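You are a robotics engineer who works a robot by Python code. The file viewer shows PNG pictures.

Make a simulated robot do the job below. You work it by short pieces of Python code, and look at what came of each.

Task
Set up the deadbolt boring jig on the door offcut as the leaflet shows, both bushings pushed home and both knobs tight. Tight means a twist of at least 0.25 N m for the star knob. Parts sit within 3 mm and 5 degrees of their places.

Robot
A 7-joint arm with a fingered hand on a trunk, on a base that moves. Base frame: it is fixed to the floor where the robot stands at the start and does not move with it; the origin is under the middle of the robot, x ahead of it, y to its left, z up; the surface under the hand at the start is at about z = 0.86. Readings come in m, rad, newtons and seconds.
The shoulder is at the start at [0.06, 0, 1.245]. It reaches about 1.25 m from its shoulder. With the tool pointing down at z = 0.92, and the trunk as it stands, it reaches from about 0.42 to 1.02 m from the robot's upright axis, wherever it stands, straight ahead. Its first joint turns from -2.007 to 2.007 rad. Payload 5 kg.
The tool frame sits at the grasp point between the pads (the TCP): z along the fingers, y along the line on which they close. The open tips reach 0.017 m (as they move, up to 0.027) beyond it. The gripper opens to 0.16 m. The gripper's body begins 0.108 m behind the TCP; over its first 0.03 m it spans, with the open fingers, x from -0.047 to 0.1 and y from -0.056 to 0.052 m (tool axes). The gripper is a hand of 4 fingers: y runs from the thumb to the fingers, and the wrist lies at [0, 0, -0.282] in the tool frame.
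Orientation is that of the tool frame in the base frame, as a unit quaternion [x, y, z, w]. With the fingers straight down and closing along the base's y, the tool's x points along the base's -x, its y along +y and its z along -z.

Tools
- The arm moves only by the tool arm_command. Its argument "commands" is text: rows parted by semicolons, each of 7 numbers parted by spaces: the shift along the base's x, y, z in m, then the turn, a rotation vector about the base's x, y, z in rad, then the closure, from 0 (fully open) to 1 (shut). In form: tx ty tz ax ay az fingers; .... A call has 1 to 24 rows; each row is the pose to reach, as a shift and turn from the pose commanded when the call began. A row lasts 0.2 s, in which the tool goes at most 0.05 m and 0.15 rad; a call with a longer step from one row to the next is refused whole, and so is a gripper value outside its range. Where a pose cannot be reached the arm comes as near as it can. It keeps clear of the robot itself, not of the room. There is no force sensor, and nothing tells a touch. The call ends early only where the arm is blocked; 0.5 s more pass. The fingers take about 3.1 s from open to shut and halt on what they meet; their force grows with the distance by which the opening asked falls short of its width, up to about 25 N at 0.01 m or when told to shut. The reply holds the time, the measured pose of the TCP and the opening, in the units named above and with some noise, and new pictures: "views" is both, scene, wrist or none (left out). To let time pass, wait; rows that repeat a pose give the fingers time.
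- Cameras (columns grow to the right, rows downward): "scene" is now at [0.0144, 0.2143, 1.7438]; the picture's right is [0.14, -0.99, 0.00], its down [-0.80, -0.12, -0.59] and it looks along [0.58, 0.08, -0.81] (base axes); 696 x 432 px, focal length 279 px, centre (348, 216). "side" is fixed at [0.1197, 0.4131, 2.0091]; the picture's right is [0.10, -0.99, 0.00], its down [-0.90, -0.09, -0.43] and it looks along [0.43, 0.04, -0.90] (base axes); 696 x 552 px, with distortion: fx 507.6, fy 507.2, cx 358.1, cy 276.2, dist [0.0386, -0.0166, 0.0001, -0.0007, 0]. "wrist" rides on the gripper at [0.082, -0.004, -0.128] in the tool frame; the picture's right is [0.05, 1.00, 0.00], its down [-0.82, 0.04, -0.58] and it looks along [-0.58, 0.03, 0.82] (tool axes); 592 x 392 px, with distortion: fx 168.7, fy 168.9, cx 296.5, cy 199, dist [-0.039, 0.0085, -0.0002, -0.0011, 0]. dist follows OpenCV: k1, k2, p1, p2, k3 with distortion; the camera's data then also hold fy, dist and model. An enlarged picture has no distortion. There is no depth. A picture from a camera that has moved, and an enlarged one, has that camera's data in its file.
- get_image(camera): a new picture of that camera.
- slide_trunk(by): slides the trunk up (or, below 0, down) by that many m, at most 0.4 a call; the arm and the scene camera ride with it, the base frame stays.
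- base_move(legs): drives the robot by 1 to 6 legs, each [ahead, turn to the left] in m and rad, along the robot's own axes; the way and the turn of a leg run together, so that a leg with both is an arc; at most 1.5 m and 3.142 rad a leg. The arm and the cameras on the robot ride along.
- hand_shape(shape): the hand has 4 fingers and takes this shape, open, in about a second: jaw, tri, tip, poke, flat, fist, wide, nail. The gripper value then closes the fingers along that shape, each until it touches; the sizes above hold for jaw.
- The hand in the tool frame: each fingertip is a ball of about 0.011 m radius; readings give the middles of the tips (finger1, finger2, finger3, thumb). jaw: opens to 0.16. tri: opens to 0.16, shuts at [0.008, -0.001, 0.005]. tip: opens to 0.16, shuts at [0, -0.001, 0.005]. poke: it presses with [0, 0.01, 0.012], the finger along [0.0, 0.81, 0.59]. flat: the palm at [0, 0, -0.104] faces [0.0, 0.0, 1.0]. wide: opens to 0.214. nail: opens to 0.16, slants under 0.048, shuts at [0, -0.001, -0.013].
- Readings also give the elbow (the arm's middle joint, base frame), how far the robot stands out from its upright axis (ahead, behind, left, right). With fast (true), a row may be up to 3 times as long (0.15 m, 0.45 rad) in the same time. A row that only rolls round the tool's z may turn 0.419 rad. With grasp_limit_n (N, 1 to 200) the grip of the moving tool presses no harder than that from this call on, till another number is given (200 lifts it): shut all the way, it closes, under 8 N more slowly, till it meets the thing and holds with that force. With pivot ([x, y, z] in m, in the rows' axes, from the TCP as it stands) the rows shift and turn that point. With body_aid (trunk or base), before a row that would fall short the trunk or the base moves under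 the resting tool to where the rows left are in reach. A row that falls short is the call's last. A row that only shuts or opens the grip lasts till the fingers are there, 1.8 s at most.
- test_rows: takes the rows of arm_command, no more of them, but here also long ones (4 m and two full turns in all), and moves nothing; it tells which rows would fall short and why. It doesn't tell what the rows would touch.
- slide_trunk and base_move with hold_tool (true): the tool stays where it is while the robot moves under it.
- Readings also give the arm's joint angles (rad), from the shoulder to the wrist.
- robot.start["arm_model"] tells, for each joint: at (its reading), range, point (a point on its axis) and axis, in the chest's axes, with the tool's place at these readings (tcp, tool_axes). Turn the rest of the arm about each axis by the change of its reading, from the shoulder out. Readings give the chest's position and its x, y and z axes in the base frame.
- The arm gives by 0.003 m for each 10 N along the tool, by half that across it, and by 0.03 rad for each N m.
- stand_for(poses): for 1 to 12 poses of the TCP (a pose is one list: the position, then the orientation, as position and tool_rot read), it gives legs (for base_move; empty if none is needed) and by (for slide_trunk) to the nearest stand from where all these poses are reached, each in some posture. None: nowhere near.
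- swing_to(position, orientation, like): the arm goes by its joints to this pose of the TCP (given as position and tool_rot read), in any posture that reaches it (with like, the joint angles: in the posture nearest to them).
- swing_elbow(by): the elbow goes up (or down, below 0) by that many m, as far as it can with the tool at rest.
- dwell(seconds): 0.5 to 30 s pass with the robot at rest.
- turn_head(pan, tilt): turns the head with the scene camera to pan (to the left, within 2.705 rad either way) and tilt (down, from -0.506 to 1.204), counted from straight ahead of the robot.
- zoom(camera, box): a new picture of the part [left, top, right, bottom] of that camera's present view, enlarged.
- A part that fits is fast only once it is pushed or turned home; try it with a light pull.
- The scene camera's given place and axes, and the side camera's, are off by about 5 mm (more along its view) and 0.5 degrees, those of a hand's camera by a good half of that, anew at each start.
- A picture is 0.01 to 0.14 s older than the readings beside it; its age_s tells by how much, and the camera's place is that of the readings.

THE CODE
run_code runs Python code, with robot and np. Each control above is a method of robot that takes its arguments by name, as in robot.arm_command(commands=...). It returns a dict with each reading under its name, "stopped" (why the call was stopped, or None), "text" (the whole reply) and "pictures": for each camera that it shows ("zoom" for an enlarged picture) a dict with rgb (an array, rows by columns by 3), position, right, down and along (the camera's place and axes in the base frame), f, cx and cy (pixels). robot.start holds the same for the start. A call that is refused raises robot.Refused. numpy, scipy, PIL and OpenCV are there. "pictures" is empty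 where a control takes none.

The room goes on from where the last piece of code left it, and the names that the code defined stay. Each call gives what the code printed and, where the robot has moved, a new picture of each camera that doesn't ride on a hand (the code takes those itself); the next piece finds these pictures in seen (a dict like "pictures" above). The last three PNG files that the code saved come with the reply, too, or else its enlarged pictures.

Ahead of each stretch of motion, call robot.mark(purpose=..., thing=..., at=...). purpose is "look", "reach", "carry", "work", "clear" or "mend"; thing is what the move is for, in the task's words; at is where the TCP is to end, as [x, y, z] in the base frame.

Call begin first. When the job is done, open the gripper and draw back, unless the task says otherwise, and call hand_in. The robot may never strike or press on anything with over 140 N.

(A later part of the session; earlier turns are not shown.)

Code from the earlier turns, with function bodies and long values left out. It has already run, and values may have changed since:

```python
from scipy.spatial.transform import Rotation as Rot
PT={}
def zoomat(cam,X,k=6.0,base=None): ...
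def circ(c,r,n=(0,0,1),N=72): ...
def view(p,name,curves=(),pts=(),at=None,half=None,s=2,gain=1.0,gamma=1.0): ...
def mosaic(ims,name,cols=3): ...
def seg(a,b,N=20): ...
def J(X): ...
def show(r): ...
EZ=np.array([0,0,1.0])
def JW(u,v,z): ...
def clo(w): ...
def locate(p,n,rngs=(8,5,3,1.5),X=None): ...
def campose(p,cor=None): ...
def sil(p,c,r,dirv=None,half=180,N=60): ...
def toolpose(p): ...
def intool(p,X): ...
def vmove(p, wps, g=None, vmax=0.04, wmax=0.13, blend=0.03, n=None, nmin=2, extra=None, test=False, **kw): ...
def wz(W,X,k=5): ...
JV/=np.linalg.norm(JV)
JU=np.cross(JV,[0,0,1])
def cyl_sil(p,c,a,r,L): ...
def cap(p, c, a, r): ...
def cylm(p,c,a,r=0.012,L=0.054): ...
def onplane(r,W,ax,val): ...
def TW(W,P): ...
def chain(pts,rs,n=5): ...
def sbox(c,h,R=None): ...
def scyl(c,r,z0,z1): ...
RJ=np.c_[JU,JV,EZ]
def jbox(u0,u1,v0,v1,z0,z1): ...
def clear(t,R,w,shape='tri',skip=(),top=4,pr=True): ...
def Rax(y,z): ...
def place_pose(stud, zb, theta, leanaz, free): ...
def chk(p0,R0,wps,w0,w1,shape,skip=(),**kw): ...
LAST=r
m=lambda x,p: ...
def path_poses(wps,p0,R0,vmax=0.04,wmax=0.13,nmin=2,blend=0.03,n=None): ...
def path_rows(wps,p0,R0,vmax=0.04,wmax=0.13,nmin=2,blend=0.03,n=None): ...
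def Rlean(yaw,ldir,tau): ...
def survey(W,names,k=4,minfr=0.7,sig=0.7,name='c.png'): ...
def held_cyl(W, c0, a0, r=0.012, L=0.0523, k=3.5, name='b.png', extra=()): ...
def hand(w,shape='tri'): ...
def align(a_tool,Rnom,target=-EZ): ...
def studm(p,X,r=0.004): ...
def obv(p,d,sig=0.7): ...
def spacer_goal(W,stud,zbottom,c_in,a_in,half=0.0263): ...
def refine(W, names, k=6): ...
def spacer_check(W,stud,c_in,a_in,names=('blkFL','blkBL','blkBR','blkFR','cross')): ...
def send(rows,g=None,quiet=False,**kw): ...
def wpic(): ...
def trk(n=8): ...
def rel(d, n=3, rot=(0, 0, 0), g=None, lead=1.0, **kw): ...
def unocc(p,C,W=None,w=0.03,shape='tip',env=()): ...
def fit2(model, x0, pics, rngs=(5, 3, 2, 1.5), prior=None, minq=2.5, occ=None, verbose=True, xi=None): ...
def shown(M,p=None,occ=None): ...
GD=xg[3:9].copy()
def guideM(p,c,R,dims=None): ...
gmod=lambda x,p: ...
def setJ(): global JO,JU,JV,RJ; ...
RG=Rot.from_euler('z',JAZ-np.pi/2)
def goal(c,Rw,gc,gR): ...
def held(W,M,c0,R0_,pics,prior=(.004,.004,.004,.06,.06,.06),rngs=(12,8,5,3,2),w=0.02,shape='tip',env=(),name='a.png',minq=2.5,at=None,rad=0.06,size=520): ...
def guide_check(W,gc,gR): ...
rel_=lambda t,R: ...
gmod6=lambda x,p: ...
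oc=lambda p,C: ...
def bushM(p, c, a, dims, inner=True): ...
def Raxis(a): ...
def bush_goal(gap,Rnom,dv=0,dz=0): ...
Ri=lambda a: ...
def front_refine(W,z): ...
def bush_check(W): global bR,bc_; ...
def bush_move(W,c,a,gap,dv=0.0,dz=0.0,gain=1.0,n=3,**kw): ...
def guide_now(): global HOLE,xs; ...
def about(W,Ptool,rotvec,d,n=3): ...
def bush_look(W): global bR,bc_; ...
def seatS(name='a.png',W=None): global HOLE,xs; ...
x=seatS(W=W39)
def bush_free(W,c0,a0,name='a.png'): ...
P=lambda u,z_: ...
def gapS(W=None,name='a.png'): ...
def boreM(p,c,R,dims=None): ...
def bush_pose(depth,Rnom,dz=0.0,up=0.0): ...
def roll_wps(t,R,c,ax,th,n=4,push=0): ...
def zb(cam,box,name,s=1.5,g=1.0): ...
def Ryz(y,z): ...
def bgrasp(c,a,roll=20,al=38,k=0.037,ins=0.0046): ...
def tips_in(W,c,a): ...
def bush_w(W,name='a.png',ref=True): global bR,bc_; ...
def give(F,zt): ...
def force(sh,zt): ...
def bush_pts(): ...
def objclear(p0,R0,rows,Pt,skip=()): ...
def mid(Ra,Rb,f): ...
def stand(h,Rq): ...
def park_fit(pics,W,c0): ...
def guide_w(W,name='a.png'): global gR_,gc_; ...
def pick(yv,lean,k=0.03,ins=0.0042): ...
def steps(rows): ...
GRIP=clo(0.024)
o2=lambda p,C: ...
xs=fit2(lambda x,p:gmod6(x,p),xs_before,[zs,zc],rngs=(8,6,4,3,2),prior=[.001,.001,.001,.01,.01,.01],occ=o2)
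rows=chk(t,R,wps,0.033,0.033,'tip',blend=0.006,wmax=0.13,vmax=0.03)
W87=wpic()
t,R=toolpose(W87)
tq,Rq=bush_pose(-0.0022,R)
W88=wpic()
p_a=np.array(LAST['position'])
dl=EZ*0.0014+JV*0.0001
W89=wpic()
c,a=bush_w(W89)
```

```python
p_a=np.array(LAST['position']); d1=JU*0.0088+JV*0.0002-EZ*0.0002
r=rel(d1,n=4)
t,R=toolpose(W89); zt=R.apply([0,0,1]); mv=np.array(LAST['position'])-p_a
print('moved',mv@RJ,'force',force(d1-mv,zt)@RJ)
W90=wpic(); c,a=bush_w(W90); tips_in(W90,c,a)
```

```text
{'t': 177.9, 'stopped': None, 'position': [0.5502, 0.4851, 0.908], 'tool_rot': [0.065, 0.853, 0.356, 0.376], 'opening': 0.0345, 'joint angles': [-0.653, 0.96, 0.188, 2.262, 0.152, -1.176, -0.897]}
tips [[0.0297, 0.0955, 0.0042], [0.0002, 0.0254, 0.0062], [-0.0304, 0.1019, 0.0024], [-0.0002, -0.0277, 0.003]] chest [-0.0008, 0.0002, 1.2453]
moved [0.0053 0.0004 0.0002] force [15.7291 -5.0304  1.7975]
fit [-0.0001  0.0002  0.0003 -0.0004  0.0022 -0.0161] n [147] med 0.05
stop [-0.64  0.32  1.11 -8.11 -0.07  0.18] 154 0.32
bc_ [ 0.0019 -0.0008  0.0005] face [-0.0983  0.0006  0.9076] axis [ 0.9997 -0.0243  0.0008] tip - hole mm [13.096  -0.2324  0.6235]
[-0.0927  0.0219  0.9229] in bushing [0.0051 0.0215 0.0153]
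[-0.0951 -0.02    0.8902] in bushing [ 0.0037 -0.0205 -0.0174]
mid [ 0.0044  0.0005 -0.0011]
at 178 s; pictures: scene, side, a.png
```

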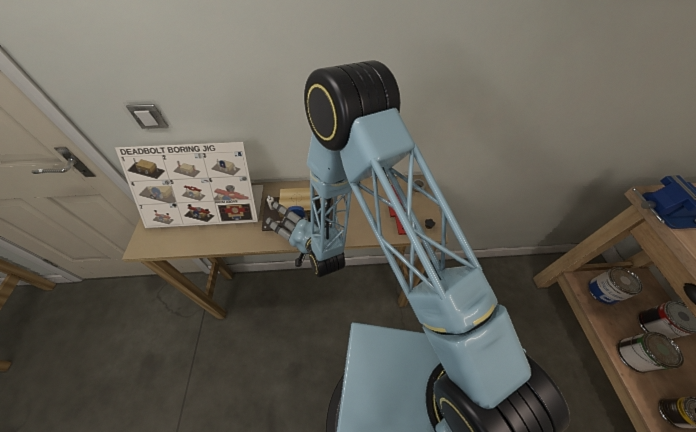

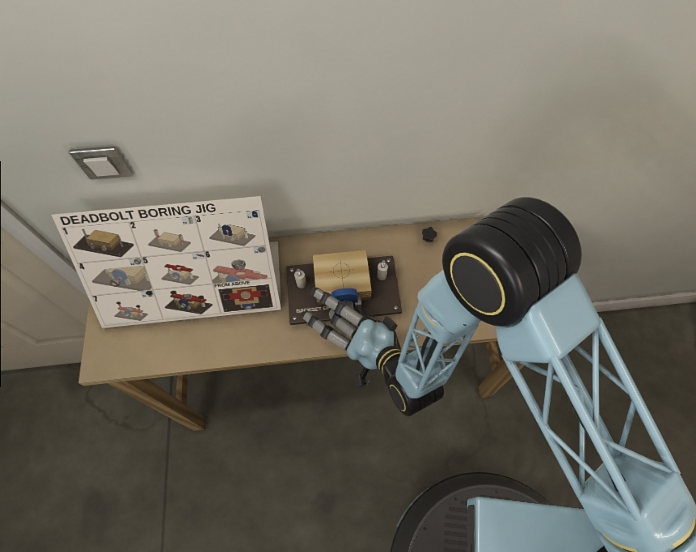

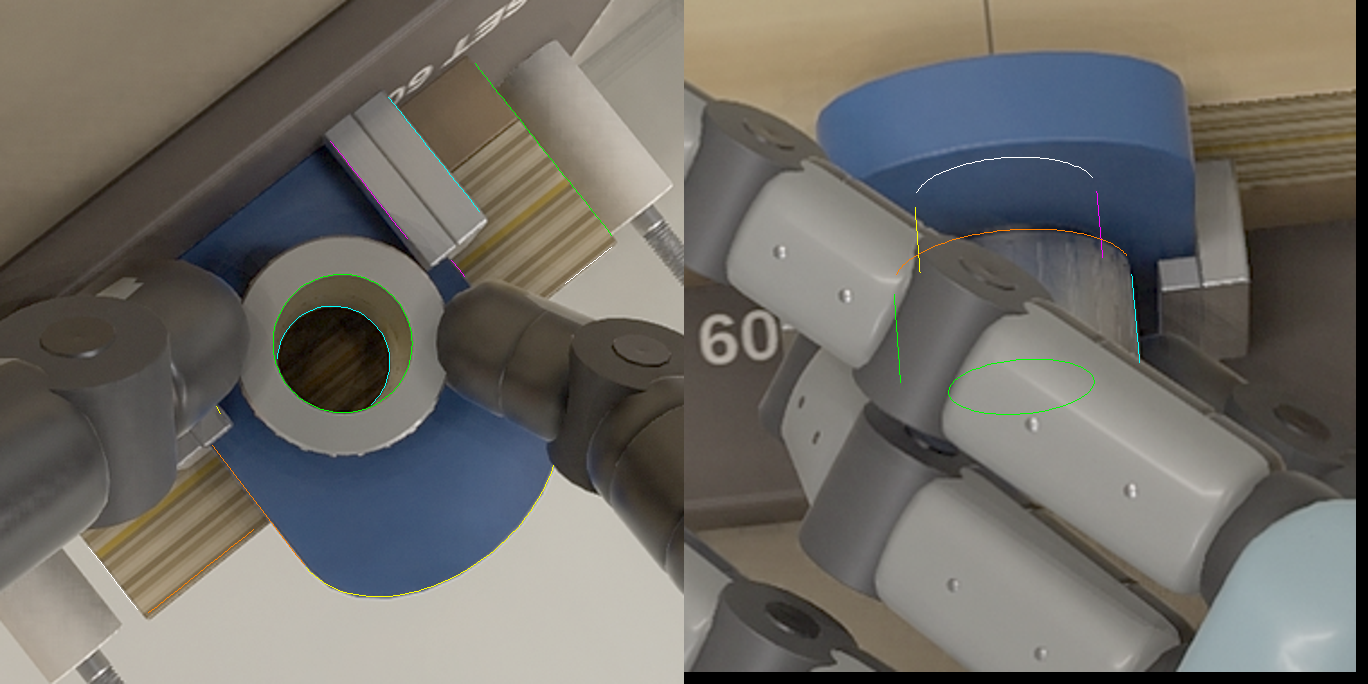

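```python
GRIP=clo(0.020)
d2=give(JU*20,zt)+JU*0.0025
r=rel(d2,n=4,grasp_limit_n=25)
mv=np.array(LAST['position'])-p_a
print('moved',mv@RJ,'force',force(d1+d2-mv,zt)@RJ)
W91=wpic(); c,a=bush_w(W91); tips_in(W91,c,a)
```

```text
{'t': 178.9, 'stopped': None, 'position': [0.5519, 0.4866, 0.9081], 'tool_rot': [0.067, 0.855, 0.356, 0.372], 'opening': 0.0348, 'joint angles': [-0.649, 0.96, 0.19, 2.255, 0.15, -1.162, -0.894]}
tips [[0.0297, 0.0955, 0.0042], [-0.0002, 0.0268, 0.0062], [-0.0304, 0.1019, 0.0024], [0.0001, -0.0269, 0.0032]] chest [-0.0014, -0.0005, 1.2453]
moved [0.0073 0.0015 0.0003] force [ 39.148  -12.4161   1.1587]
fit [-0.0003  0.      0.0008  0.0003 -0.0019 -0.0087] n [144] med 0.06
stop [-0.93 -1.32 -0.05  0.18  0.14 -0.03] 155 0.35
bc_ [ 0.0017 -0.0002 -0.0001] face [-0.0982  0.001   0.9076] axis [ 0.9994 -0.0352 -0.0048] tip - hole mm [13.1635 -0.1943  0.481 ]
[-0.0919  0.023   0.9235] in bushing [0.0055 0.0221 0.0159]
[-0.0949 -0.0186  0.8895] in bushing [ 0.0041 -0.0195 -0.0181]
mid [ 0.0048  0.0013 -0.0011]
at 179 s; pictures: scene, side, a.png
```

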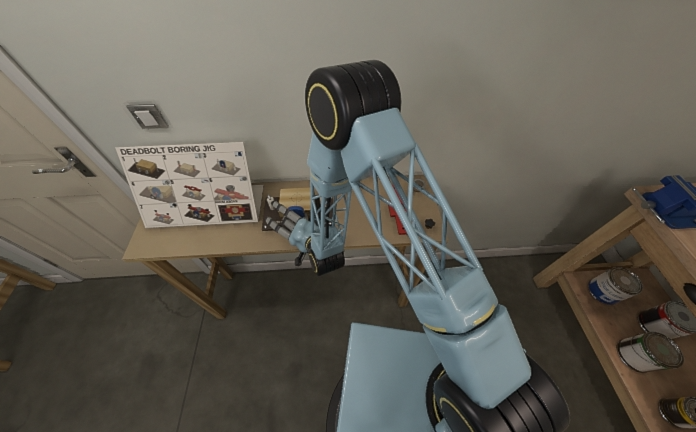

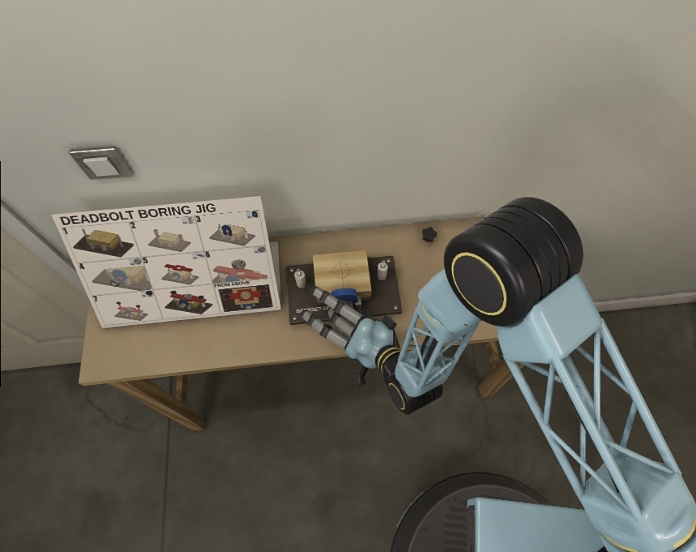

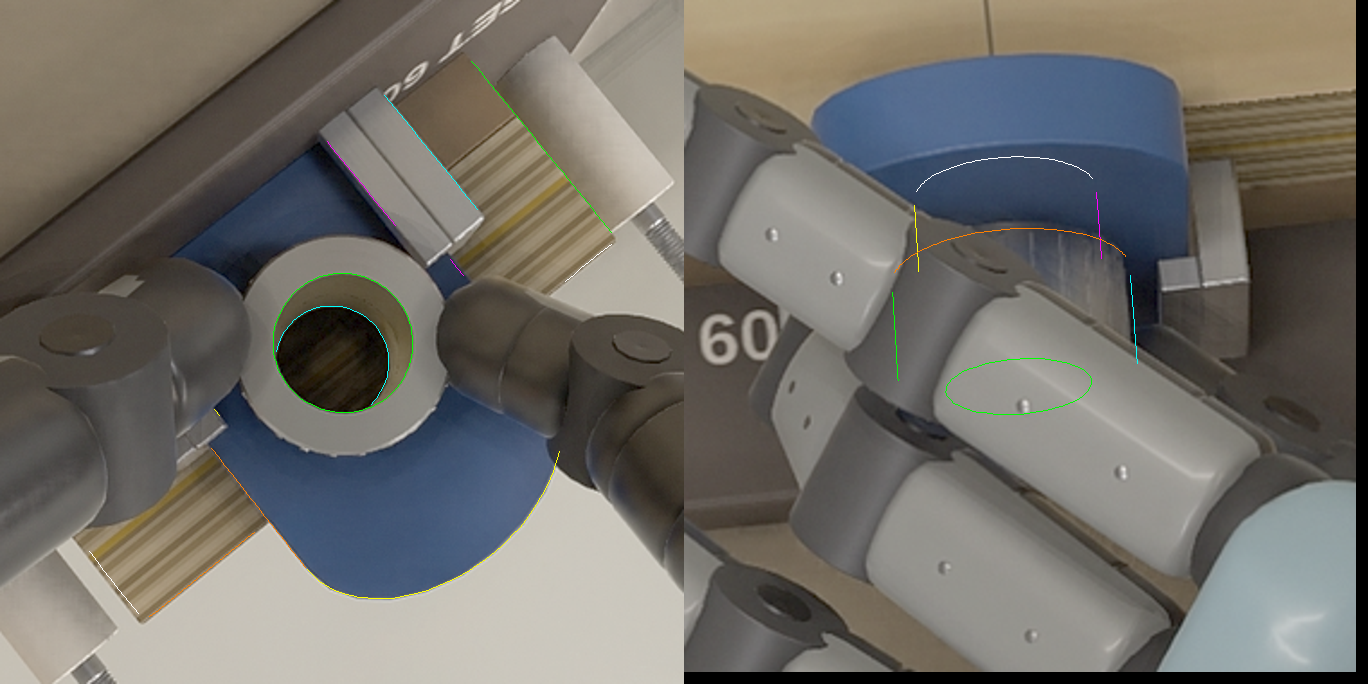

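```python
def gb_side(W,name='b.png',a=None,c=None):
    Xm=JW(-0.075,0,0.925); zs=zoomat('side',Xm,6)
    o2=lambda p,C:unocc(p,C,W,0.033,'tip')&(C[:,2]>0.915)
    x5=fit2(lambda x,p:gmod6(np.r_[x[:2],0.8716,x[2:]],p),np.r_[xs[:2],xs[3:]],[zs],rngs=(8,6,4,3,2),prior=[.001,.001,.02,.02,.03],occ=o2)
    x6=np.r_[x5[:2],0.8716,x5[2:]]; H=JW(*x6[:3])+(RG*Rot.from_rotvec(x6[3:6])).apply([0,-GD[1]/2,GD[5]]); print('hole',J(H),'guide rot deg',np.degrees(x6[3:]))
    view(zs,name,shown(gmod6(x6,zs),zs,o2),at=Xm,half=110,s=4.5,gamma=0.6); return x6
x6=gb_side(W91)
z=wz(W91,JW(-0.085,-0.02,0.89),5); view(z,'c.png',s=2,gamma=0.5)
```

```text
fit [-0.0661  0.0002  0.0324 -0.0025 -0.0231] n [127] med 0.21
hole [-0.075   0.0005  0.9069] guide rot deg [ 1.8564 -0.1422 -1.323 ]
at 179 s; pictures: b.png, c.png
```

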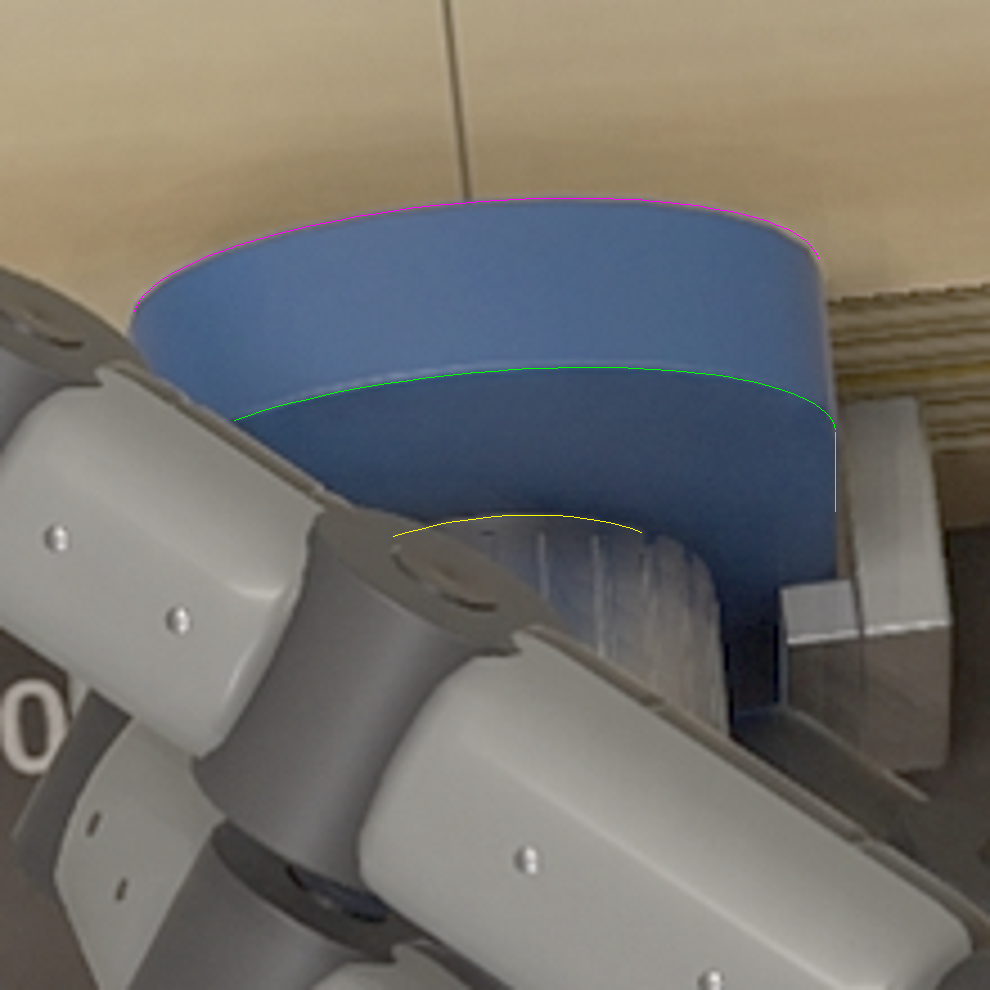

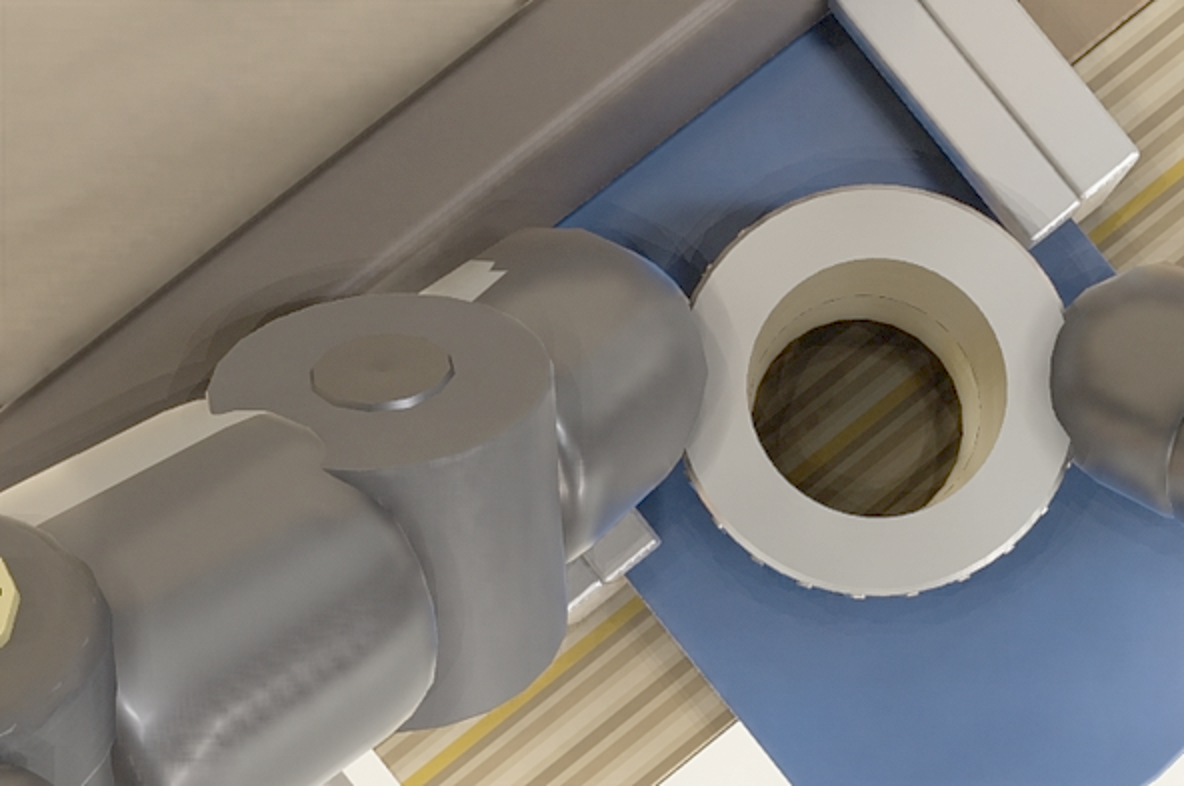

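```python
sh=d1+d2-mv; print(sh@RJ)
b=-0.85*sh
r=send([np.r_[b*0.4,0,0,0],np.r_[b*0.85,0,0,0],np.r_[b,0,0,0],np.r_[b,0,0,0]],[GRIP]*3+[clo(0.047)])
W92=wpic(); c1,a1=bush_free(W92,JW(-0.097,0.001,0.9072),JU); x6=gb_side(W92); tips_in(W92,c1,a1)
```

```text
[ 0.0089 -0.0003 -0.0016]
{'t': 181.0, 'stopped': None, 'position': [0.5499, 0.489, 0.9101], 'tool_rot': [0.066, 0.852, 0.358, 0.375], 'opening': 0.0477, 'joint angles': [-0.654, 0.96, 0.192, 2.258, 0.152, -1.178, -0.894]}
tips [[0.0305, 0.123, -0.0126], [0.0, 0.0337, 0.006], [-0.03, 0.1224, -0.0123], [-0.0001, -0.0337, 0.0039]] chest [-0.0003, 0.0004, 1.2447]
fit [-0.      0.0015  0.0003 -0.0005  0.0025 -0.0193] n [150, 41] med 0.29
face [-0.0967  0.0025  0.9075] axis [ 0.9998 -0.0192 -0.0025]
fit [-0.0677  0.0004  0.0138 -0.0004 -0.025 ] n [123] med 0.1
hole [-0.076   0.0006  0.9071] guide rot deg [ 0.788  -0.0232 -1.4308]
[-0.0937  0.0333  0.9305] in bushing [0.0024 0.0309 0.0229]
[-0.0952 -0.0183  0.8871] in bushing [ 0.002  -0.0207 -0.0204]
mid [0.0022 0.0051 0.0013]
at 181 s; pictures: scene, side, a.png, b.png
```

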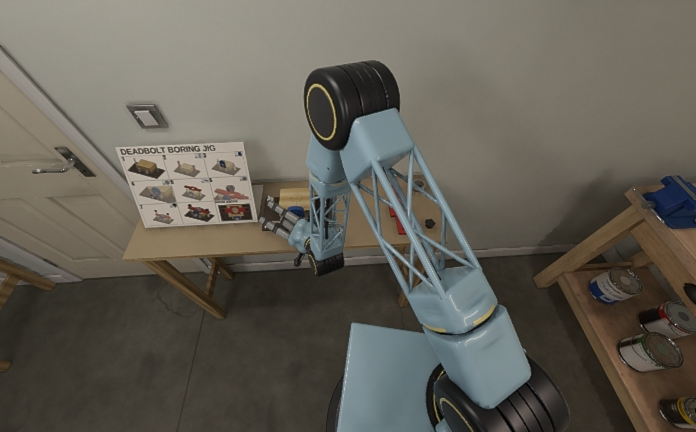

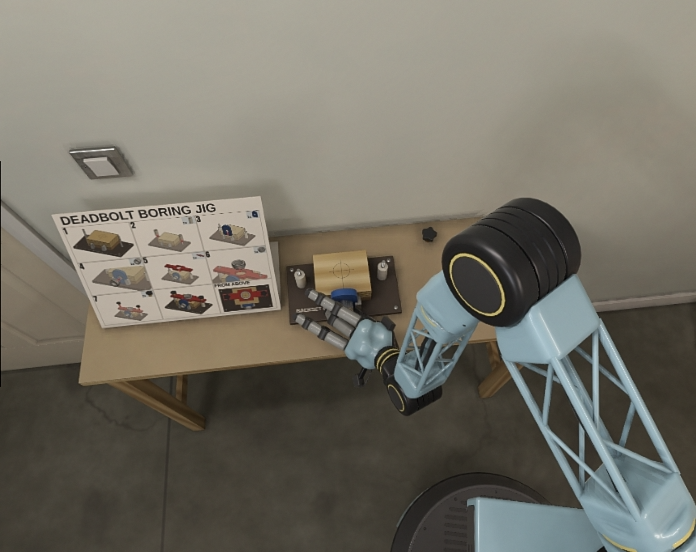

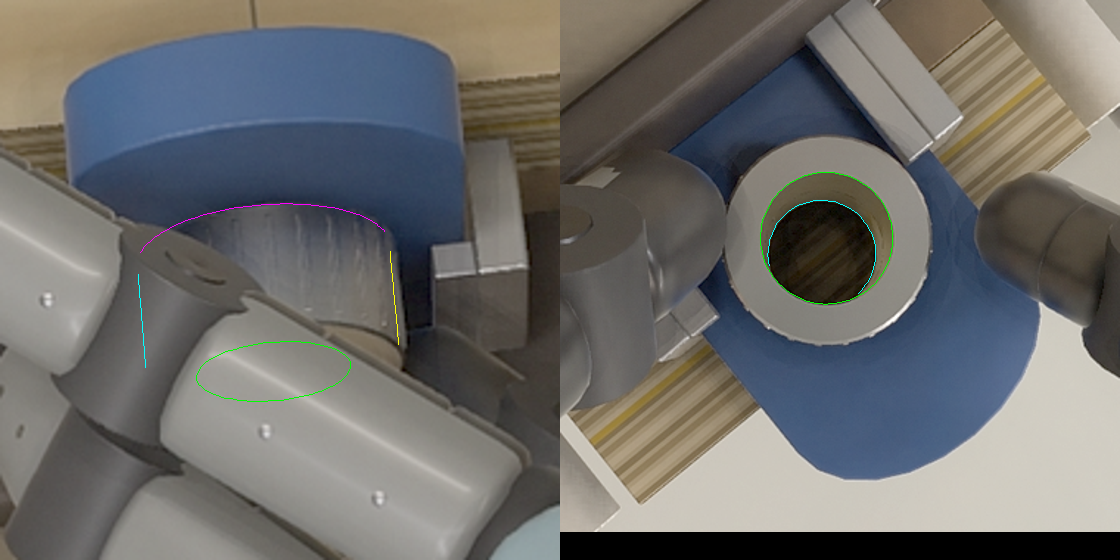

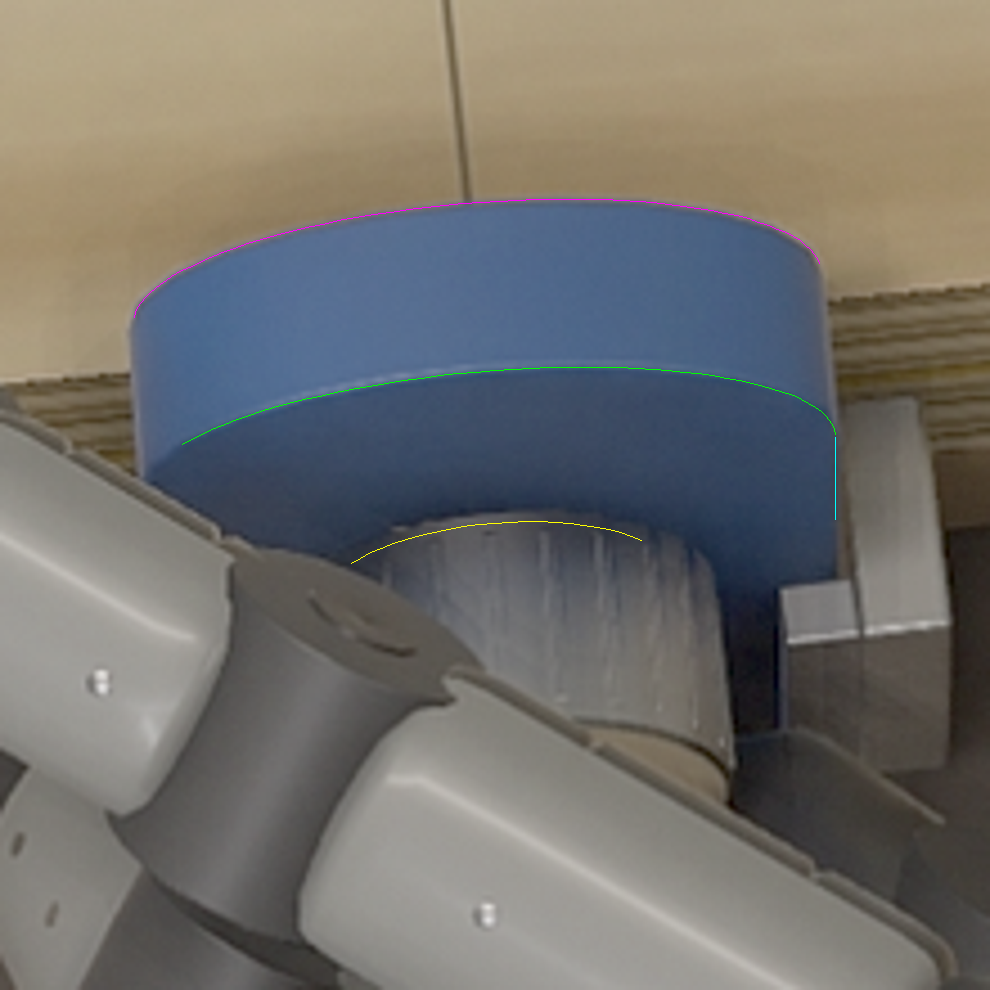

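```python
dd=-JU*0.021-JV*0.0014
rows=[np.r_[dd*s_,0,0,0] for s_ in (0.15,0.5,0.85,1.0,1.0)]
r=send(rows,[clo(0.047)]*4+[clo(0.023)],grasp_limit_n=200)
W93=wpic(); c1,a1=bush_free(W93,JW(-0.0965,0.001,0.9072),JU); x6=gb_side(W93); tips_in(W93,c1,a1)
```

```text
{'t': 183.4, 'stopped': None, 'position': [0.5323, 0.4797, 0.9088], 'tool_rot': [0.065, 0.852, 0.358, 0.377], 'opening': 0.0231, 'joint angles': [-0.667, 0.962, 0.194, 2.299, 0.168, -1.223, -0.894]}
tips [[0.0293, 0.1193, -0.0097], [0.0001, 0.0191, 0.0064], [-0.0303, 0.1214, -0.011], [-0.0002, -0.0233, 0.0033]] chest [0.0005, -0.0002, 1.2463]
fit [ 0.0001 -0.0003 -0.0001  0.0003 -0.0012 -0.0216] n [126, 103] med 0.25
face [-0.0965  0.0007  0.9071] axis [ 0.9998 -0.0216  0.0013]
fit [-0.0681  0.0002  0.0095 -0.004  -0.0242] n [125] med 0.13
hole [-0.0762  0.0005  0.9071] guide rot deg [ 0.5439 -0.2308 -1.3881]
[-0.1122  0.015   0.9193] in bushing [-0.016   0.014   0.0122]
[-0.1144 -0.0184  0.893 ] in bushing [-0.0175 -0.0195 -0.014 ]
mid [-0.0167 -0.0028 -0.0009]
at 183 s; pictures: scene, side, a.png, b.png
```

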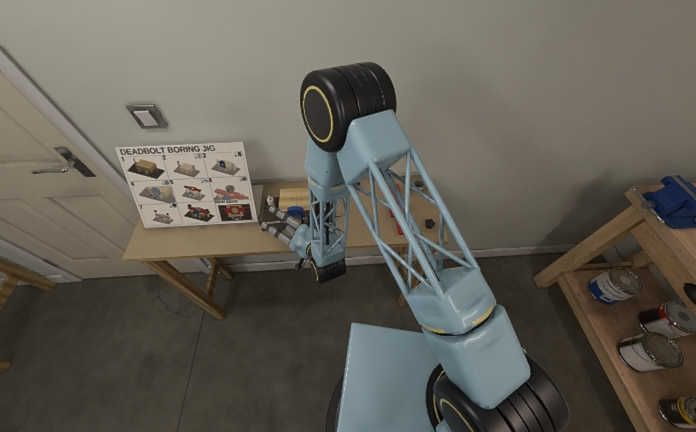

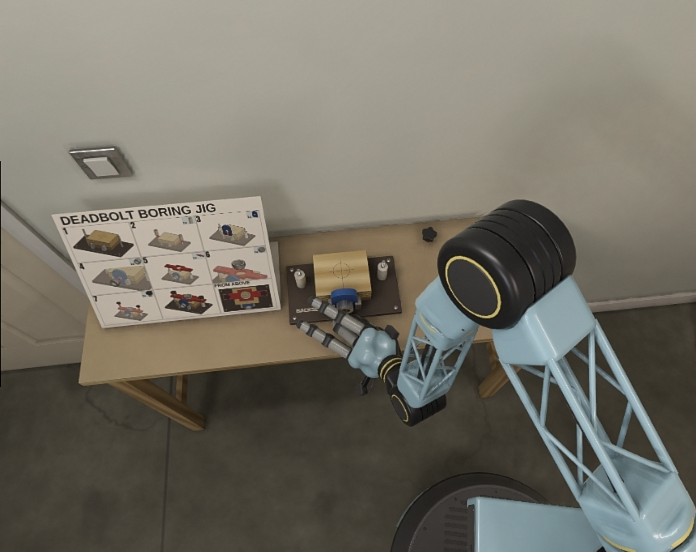

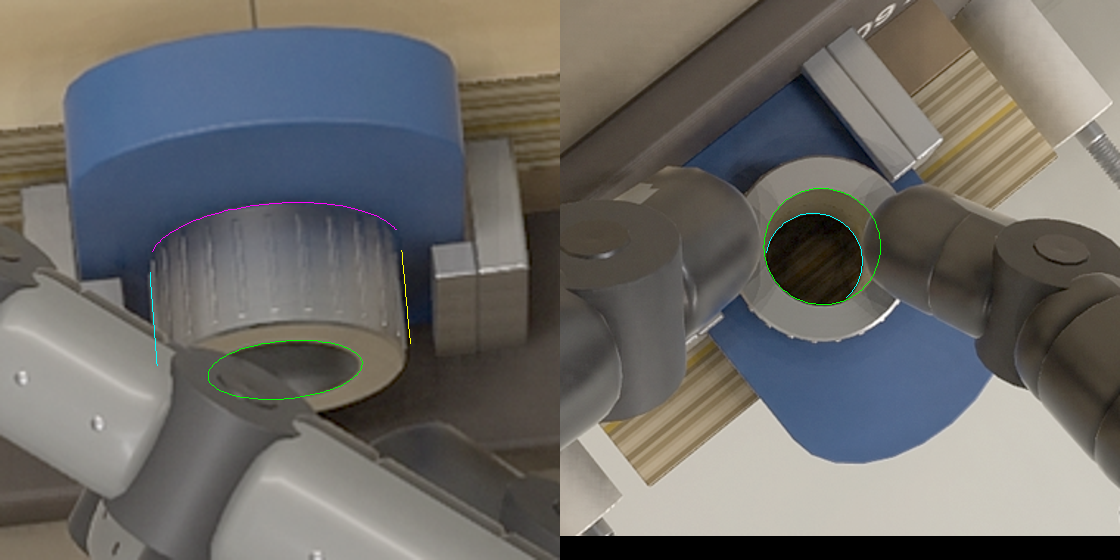

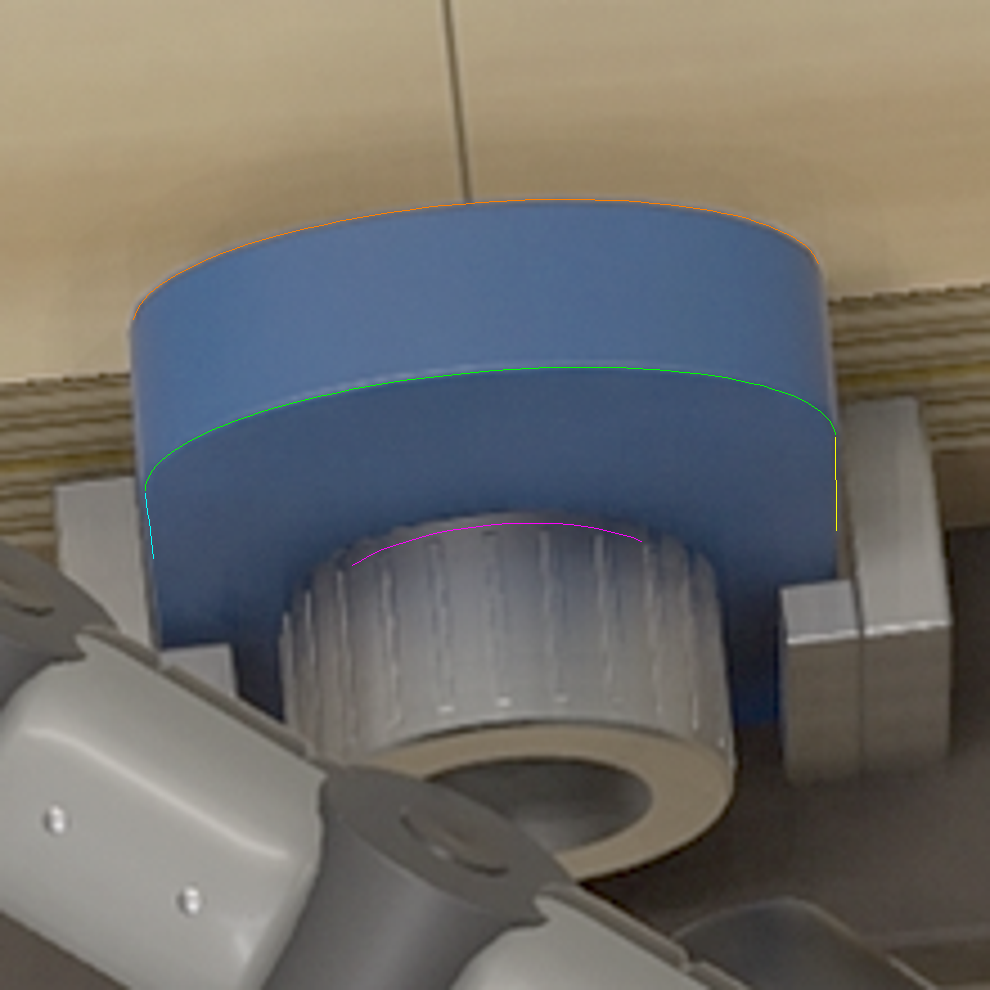

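```python
t,R=toolpose(W93); zt=R.apply([0,0,1])
p_a=np.array(LAST['position']); dl=JV*0.0024+EZ*0.0008; d1=dl+JU*0.006; d2=give(JU*35,zt)
rows=[np.r_[dl+JU*0.0015,0,0,0],np.r_[d1,0,0,0],np.r_[d1+d2*0.5,0,0,0],np.r_[d1+d2*0.9,0,0,0],np.r_[d1+d2,0,0,0]]
r=send(rows,[clo(0.026)]*5)
mv=np.array(LAST['position'])-p_a; print('moved',mv@RJ,'force',force(d1+d2-mv,zt)@RJ)
W94=wpic(); c1,a1=bush_free(W94,c1,a1); x6=gb_side(W94); tips_in(W94,c1,a1)
```

```text
{'t': 184.9, 'stopped': None, 'position': [0.544, 0.4862, 0.9069], 'tool_rot': [0.065, 0.853, 0.356, 0.376], 'opening': 0.0275, 'joint angles': [-0.665, 0.963, 0.192, 2.269, 0.166, -1.192, -0.895]}
tips [[0.0306, 0.1198, -0.0109], [-0.0001, 0.0236, 0.0067], [-0.0299, 0.1247, -0.0145], [0.0, -0.0263, 0.0039]] chest [0.0004, 0.0007, 1.2454]
moved [ 0.0128  0.0039 -0.0019] force [ 8.6581 -0.0785  6.9423]
fit [ 0.0003  0.0004  0.0005 -0.0004  0.002   0.0211] n [150, 102] med 0.25
face [-0.0961  0.001   0.9076] axis [ 1.     -0.0004 -0.0008]
fit [-0.0674  0.0001  0.0097 -0.0087 -0.0041] n [126] med 0.12
hole [-0.0755  0.0004  0.9071] guide rot deg [ 0.5575 -0.4959 -0.2327]
[-0.101   0.0233  0.9205] in bushing [-0.0049  0.0223  0.013 ]
[-0.1034 -0.0155  0.8891] in bushing [-0.0073 -0.0164 -0.0185]
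mid [-0.0061  0.003  -0.0028]
at 185 s; pictures: scene, side, a.png, b.png
```

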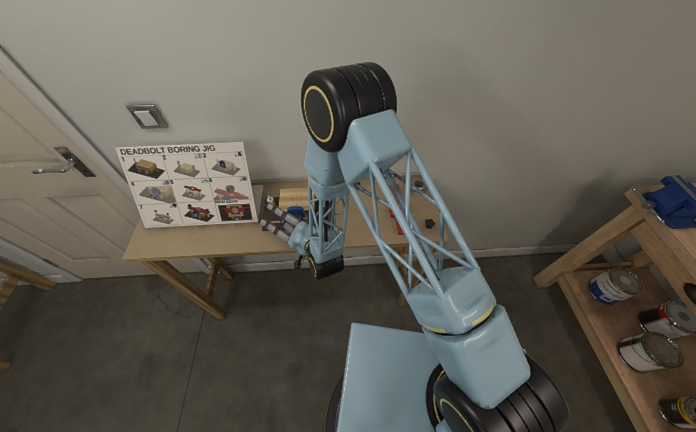

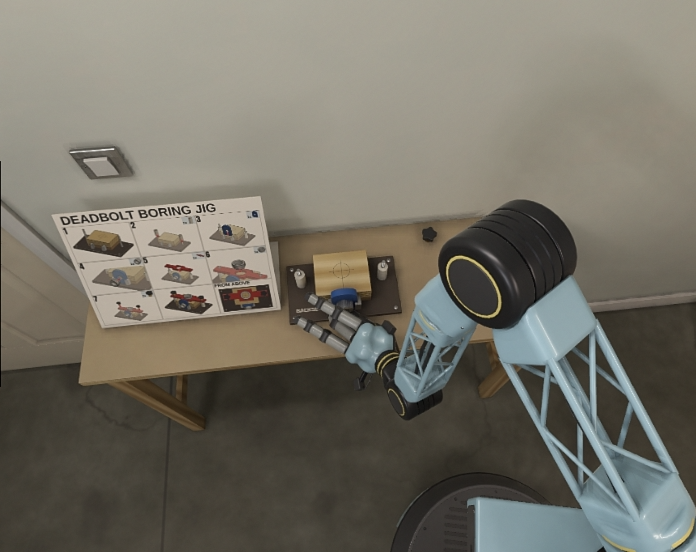

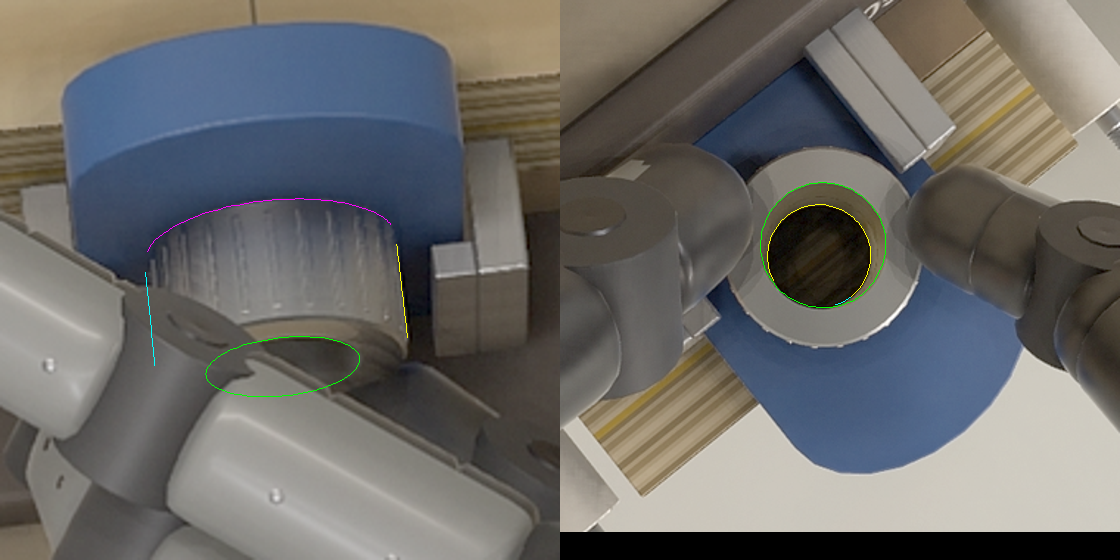

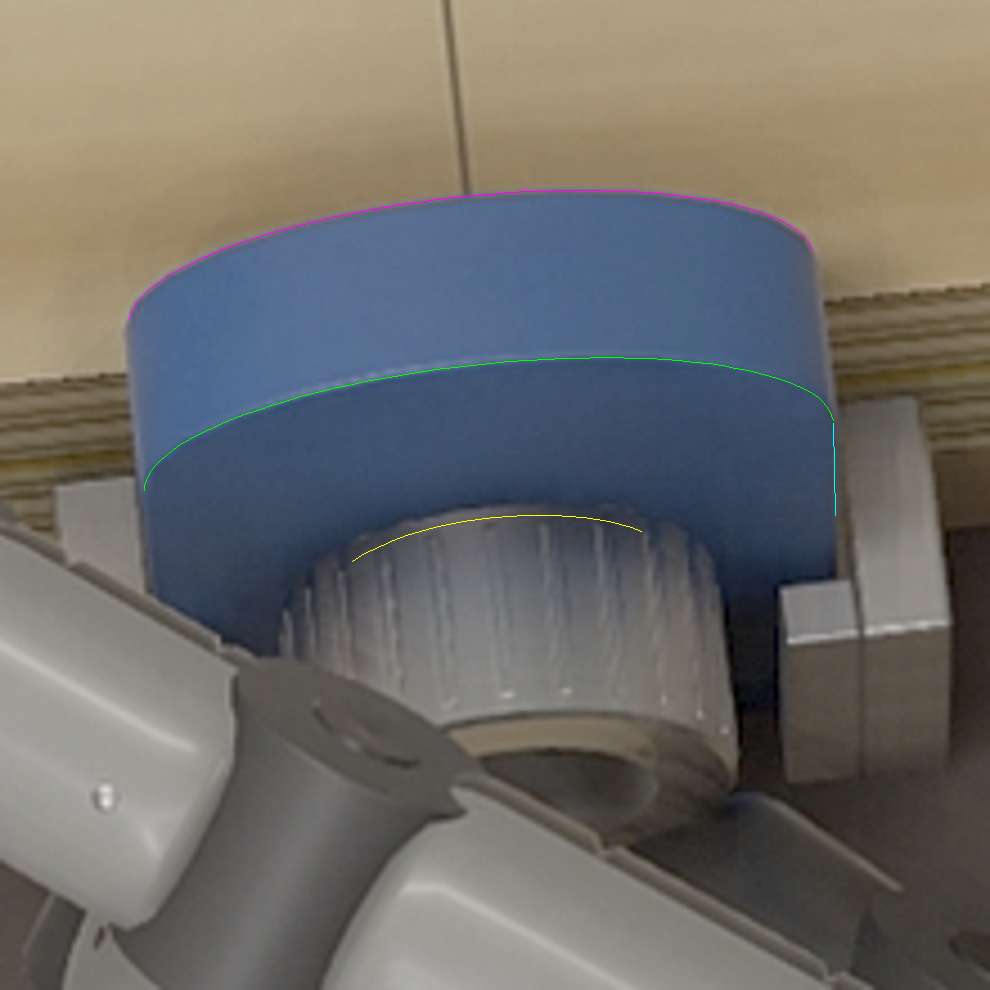

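```python
d3=JU*0.006+JV*0.0003
r=send([np.r_[d3*0.2,0,0,0],np.r_[d3*0.7,0,0,0],np.r_[d3,0,0,0]],[clo(0.019)]*3)
mv=np.array(LAST['position'])-p_a; print('moved',mv@RJ,'force',force(d1+d2+d3-mv,zt)@RJ)
W95=wpic(); c1,a1=bush_free(W95,c1,a1); x6=gb_side(W95); tips_in(W95,c1,a1)
```

```text
{'t': 186.1, 'stopped': None, 'position': [0.5414, 0.4903, 0.908], 'tool_rot': [0.065, 0.854, 0.357, 0.372], 'opening': 0.0228, 'joint angles': [-0.663, 0.962, 0.194, 2.267, 0.162, -1.18, -0.892]}
tips [[0.03, 0.1038, 0.0007], [-0.0002, 0.0182, 0.0038], [-0.0299, 0.1058, -0.0004], [0.0005, -0.0187, 0.0014]] chest [-0.0013, -0.0005, 1.2451]
moved [ 0.0111  0.0084 -0.0008] force [ 46.9218 -34.9953   7.06  ]
fit [ 0.0006  0.0001 -0.0012  0.0024 -0.0112  0.0158] n [106, 99] med 0.25
face [-0.0955  0.0009  0.9064] axis [0.9998 0.0153 0.0106]
fit [-0.0675  0.      0.0078 -0.0101 -0.0038] n [127] med 0.12
hole [-0.0756  0.0004  0.9071] guide rot deg [ 0.4461 -0.5794 -0.2178]
[-0.1036  0.0211  0.9181] in bushing [-0.0077  0.0203  0.0118]
[-0.106  -0.0073  0.8946] in bushing [-0.0108 -0.0081 -0.0117]
mid [-0.0093  0.0061  0.0001]
at 186 s; pictures: scene, side, a.png, b.png
```

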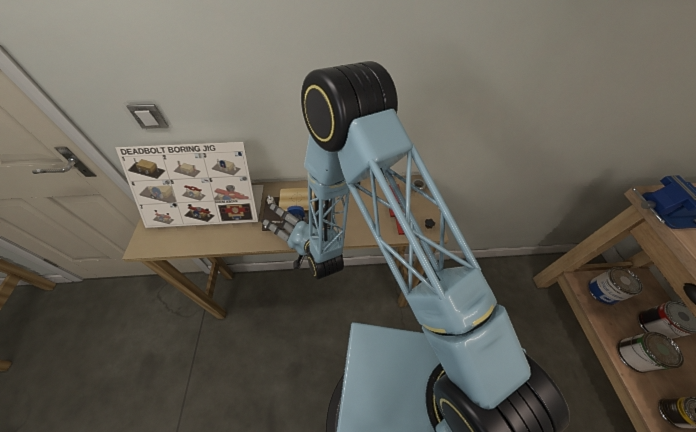

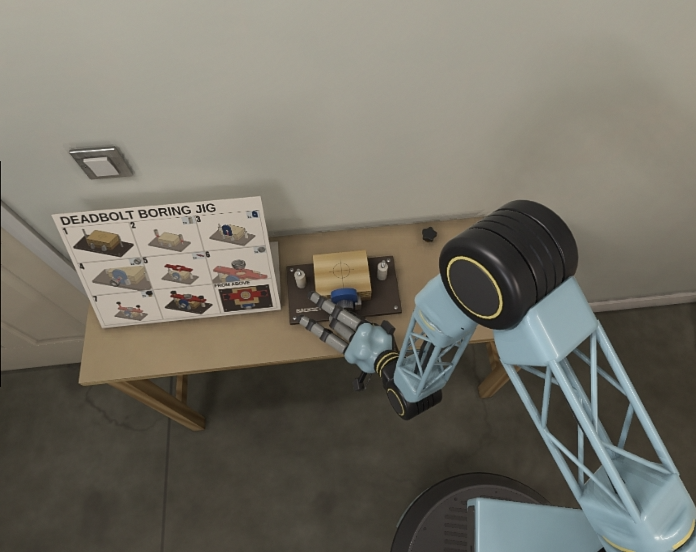

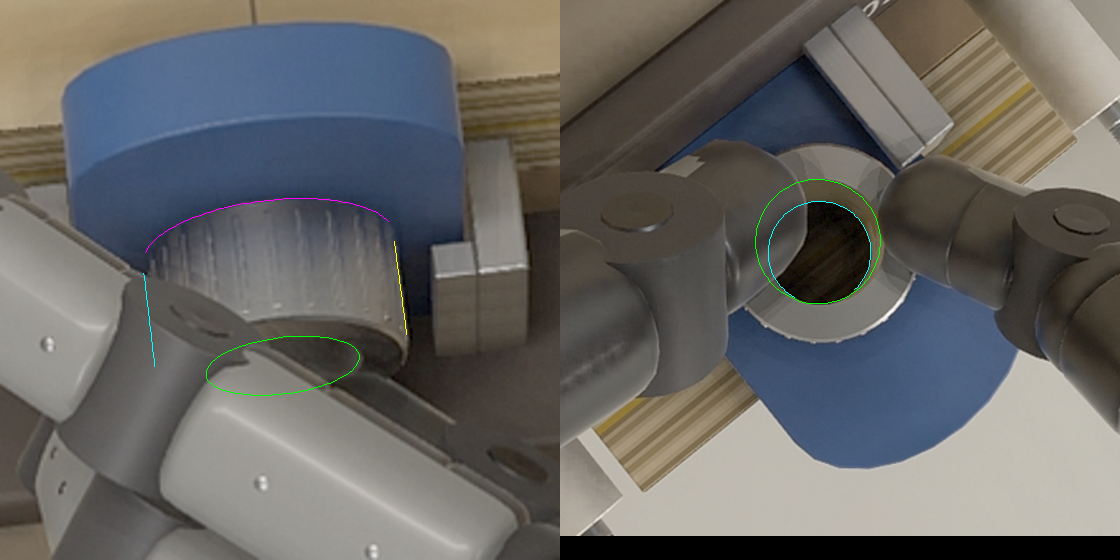

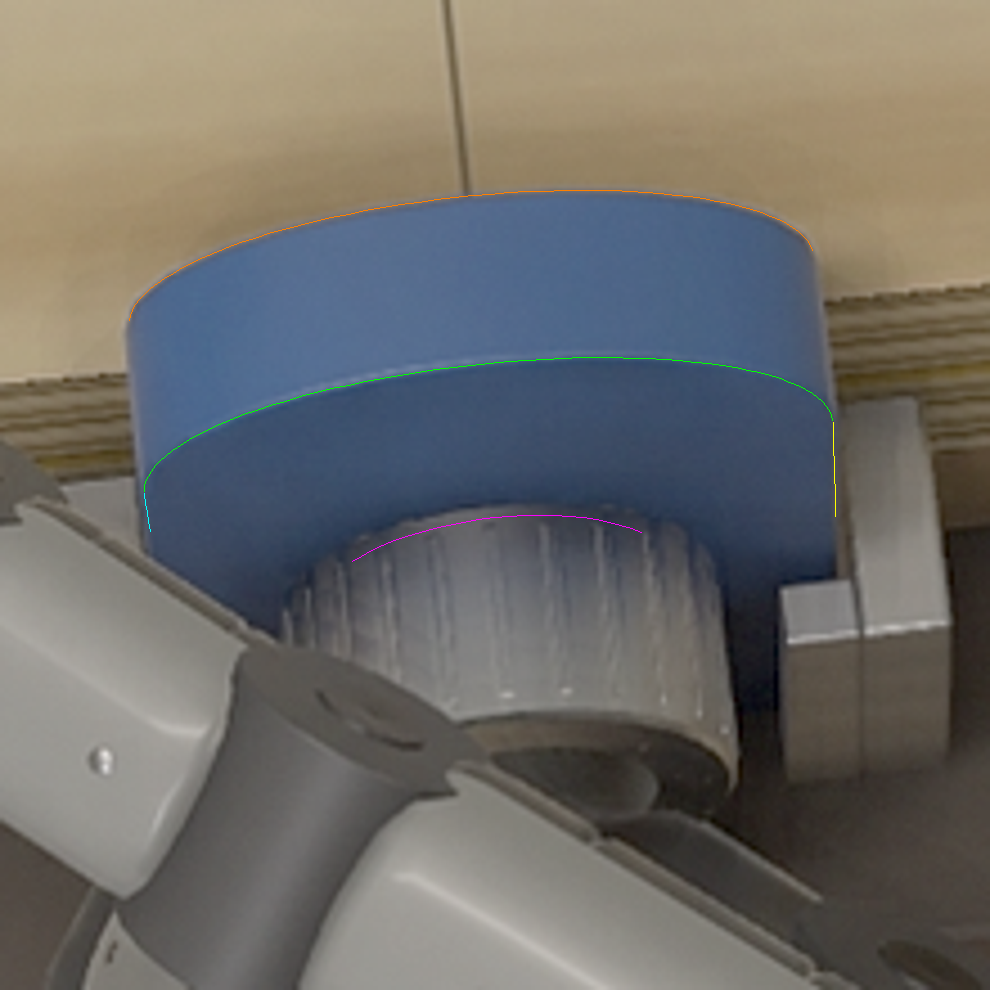

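```python
BD=[0.12,0.019,0.040,0.039,0.012,0.0243,0.0047]  # half length, half arm, half square along, half square across, thickness, hole r, stud hole r
def bridgeM(p,c,R,dims=None):
    # frame: x along the bridge, y across, z up, origin at the middle of the top face
    L,wa,sa,sb,th,rc,rh=BD if dims is None else dims; o=R.inv().apply(campose(p)[0]-c); out=[]
    P_=[(L,-wa),(L,wa),(sa,wa),(sa,sb),(-sa,sb),(-sa,wa),(-L,wa),(-L,-wa),(-sa,-wa),(-sa,-sb),(sa,-sb),(sa,-wa)]
    for i in range(12):
        A=np.r_[P_[i],0];B=np.r_[P_[(i+1)%12],0]; d=(B-A)/np.linalg.norm(B-A); n=np.array([d[1],-d[0],0]); N=max(8,int(np.linalg.norm(B-A)/0.003))
        C=seg(A+d*0.003,B-d*0.003,N); f=((o-C)@n)/np.linalg.norm(o-C,axis=1)
        out.append((c+R.apply(C),(f<-0.02)|(f>0.15))); out.append((c+R.apply(C-[0,0,th]),np.zeros(N,bool) if dims is None else f>0.1))
    for x,r_ in ((0,rc),(0.1,rh),(-0.1,rh)):
        C=circ([x,0,0],r_,(0,0,1),48); out.append((c+R.apply(C),np.ones(len(C),bool)))
    return out
cB=PT['holeC'].copy(); RB0=Rot.from_matrix(np.c_[JU,JV,EZ])
pics=[zoomat('side',cB,4),zoomat('scene',cB,6),zoomat('side',cB+JU*0.08,6),zoomat('side',cB-JU*0.08,6)]
mod=lambda x,p:bridgeM(p,cB+[x[0],x[1],0],Rot.from_rotvec([0,0,x[2]])*RB0,list(x[3:7])+[0.012,x[7],x[8]])
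x=fit2(mod,[0,0,0]+BD[:4]+BD[5:],pics,rngs=(8,5,3,2),prior=[.003,.003,.03]+[.002]*6)
cB=cB+[x[0],x[1],0]; RB0=Rot.from_rotvec([0,0,x[2]])*RB0; print(J(cB),np.degrees(x[2]),x[3:])
mod2=lambda p:bridgeM(p,cB,RB0,list(x[3:7])+[0.012,x[7],x[8]])
mosaic([view(p,None,shown(mod2(p)),at=cB,half=(130,230),s=2.2,gamma=0.7) for p in pics[:2]],'a.png',2)
```

```text
Traceback (most recent call last):
  File "code161", line 16, in <module>
    x=fit2(mod,[0,0,0]+BD[:4]+BD[5:],pics,rngs=(8,5,3,2),prior=[.003,.003,.03]+[.002]*6)
  File "code53", line 29, in fit2
    s=least_squares(f,x,x_scale=0.001,loss='cauchy',f_scale=0.6); x=s.x
  File "code53", line 25, in f
    M=model(x,p); A=np.concatenate([C[ok] for (C,_),(q,n,ok) in zip(M,e)])
                                    ~^^^^
IndexError: boolean index did not match indexed array along axis 0; size of axis is 13 but size of corresponding boolean axis is 12
at 186 s; pictures: 851_zoom.png, 853_zoom.png, 855_zoom.png
```

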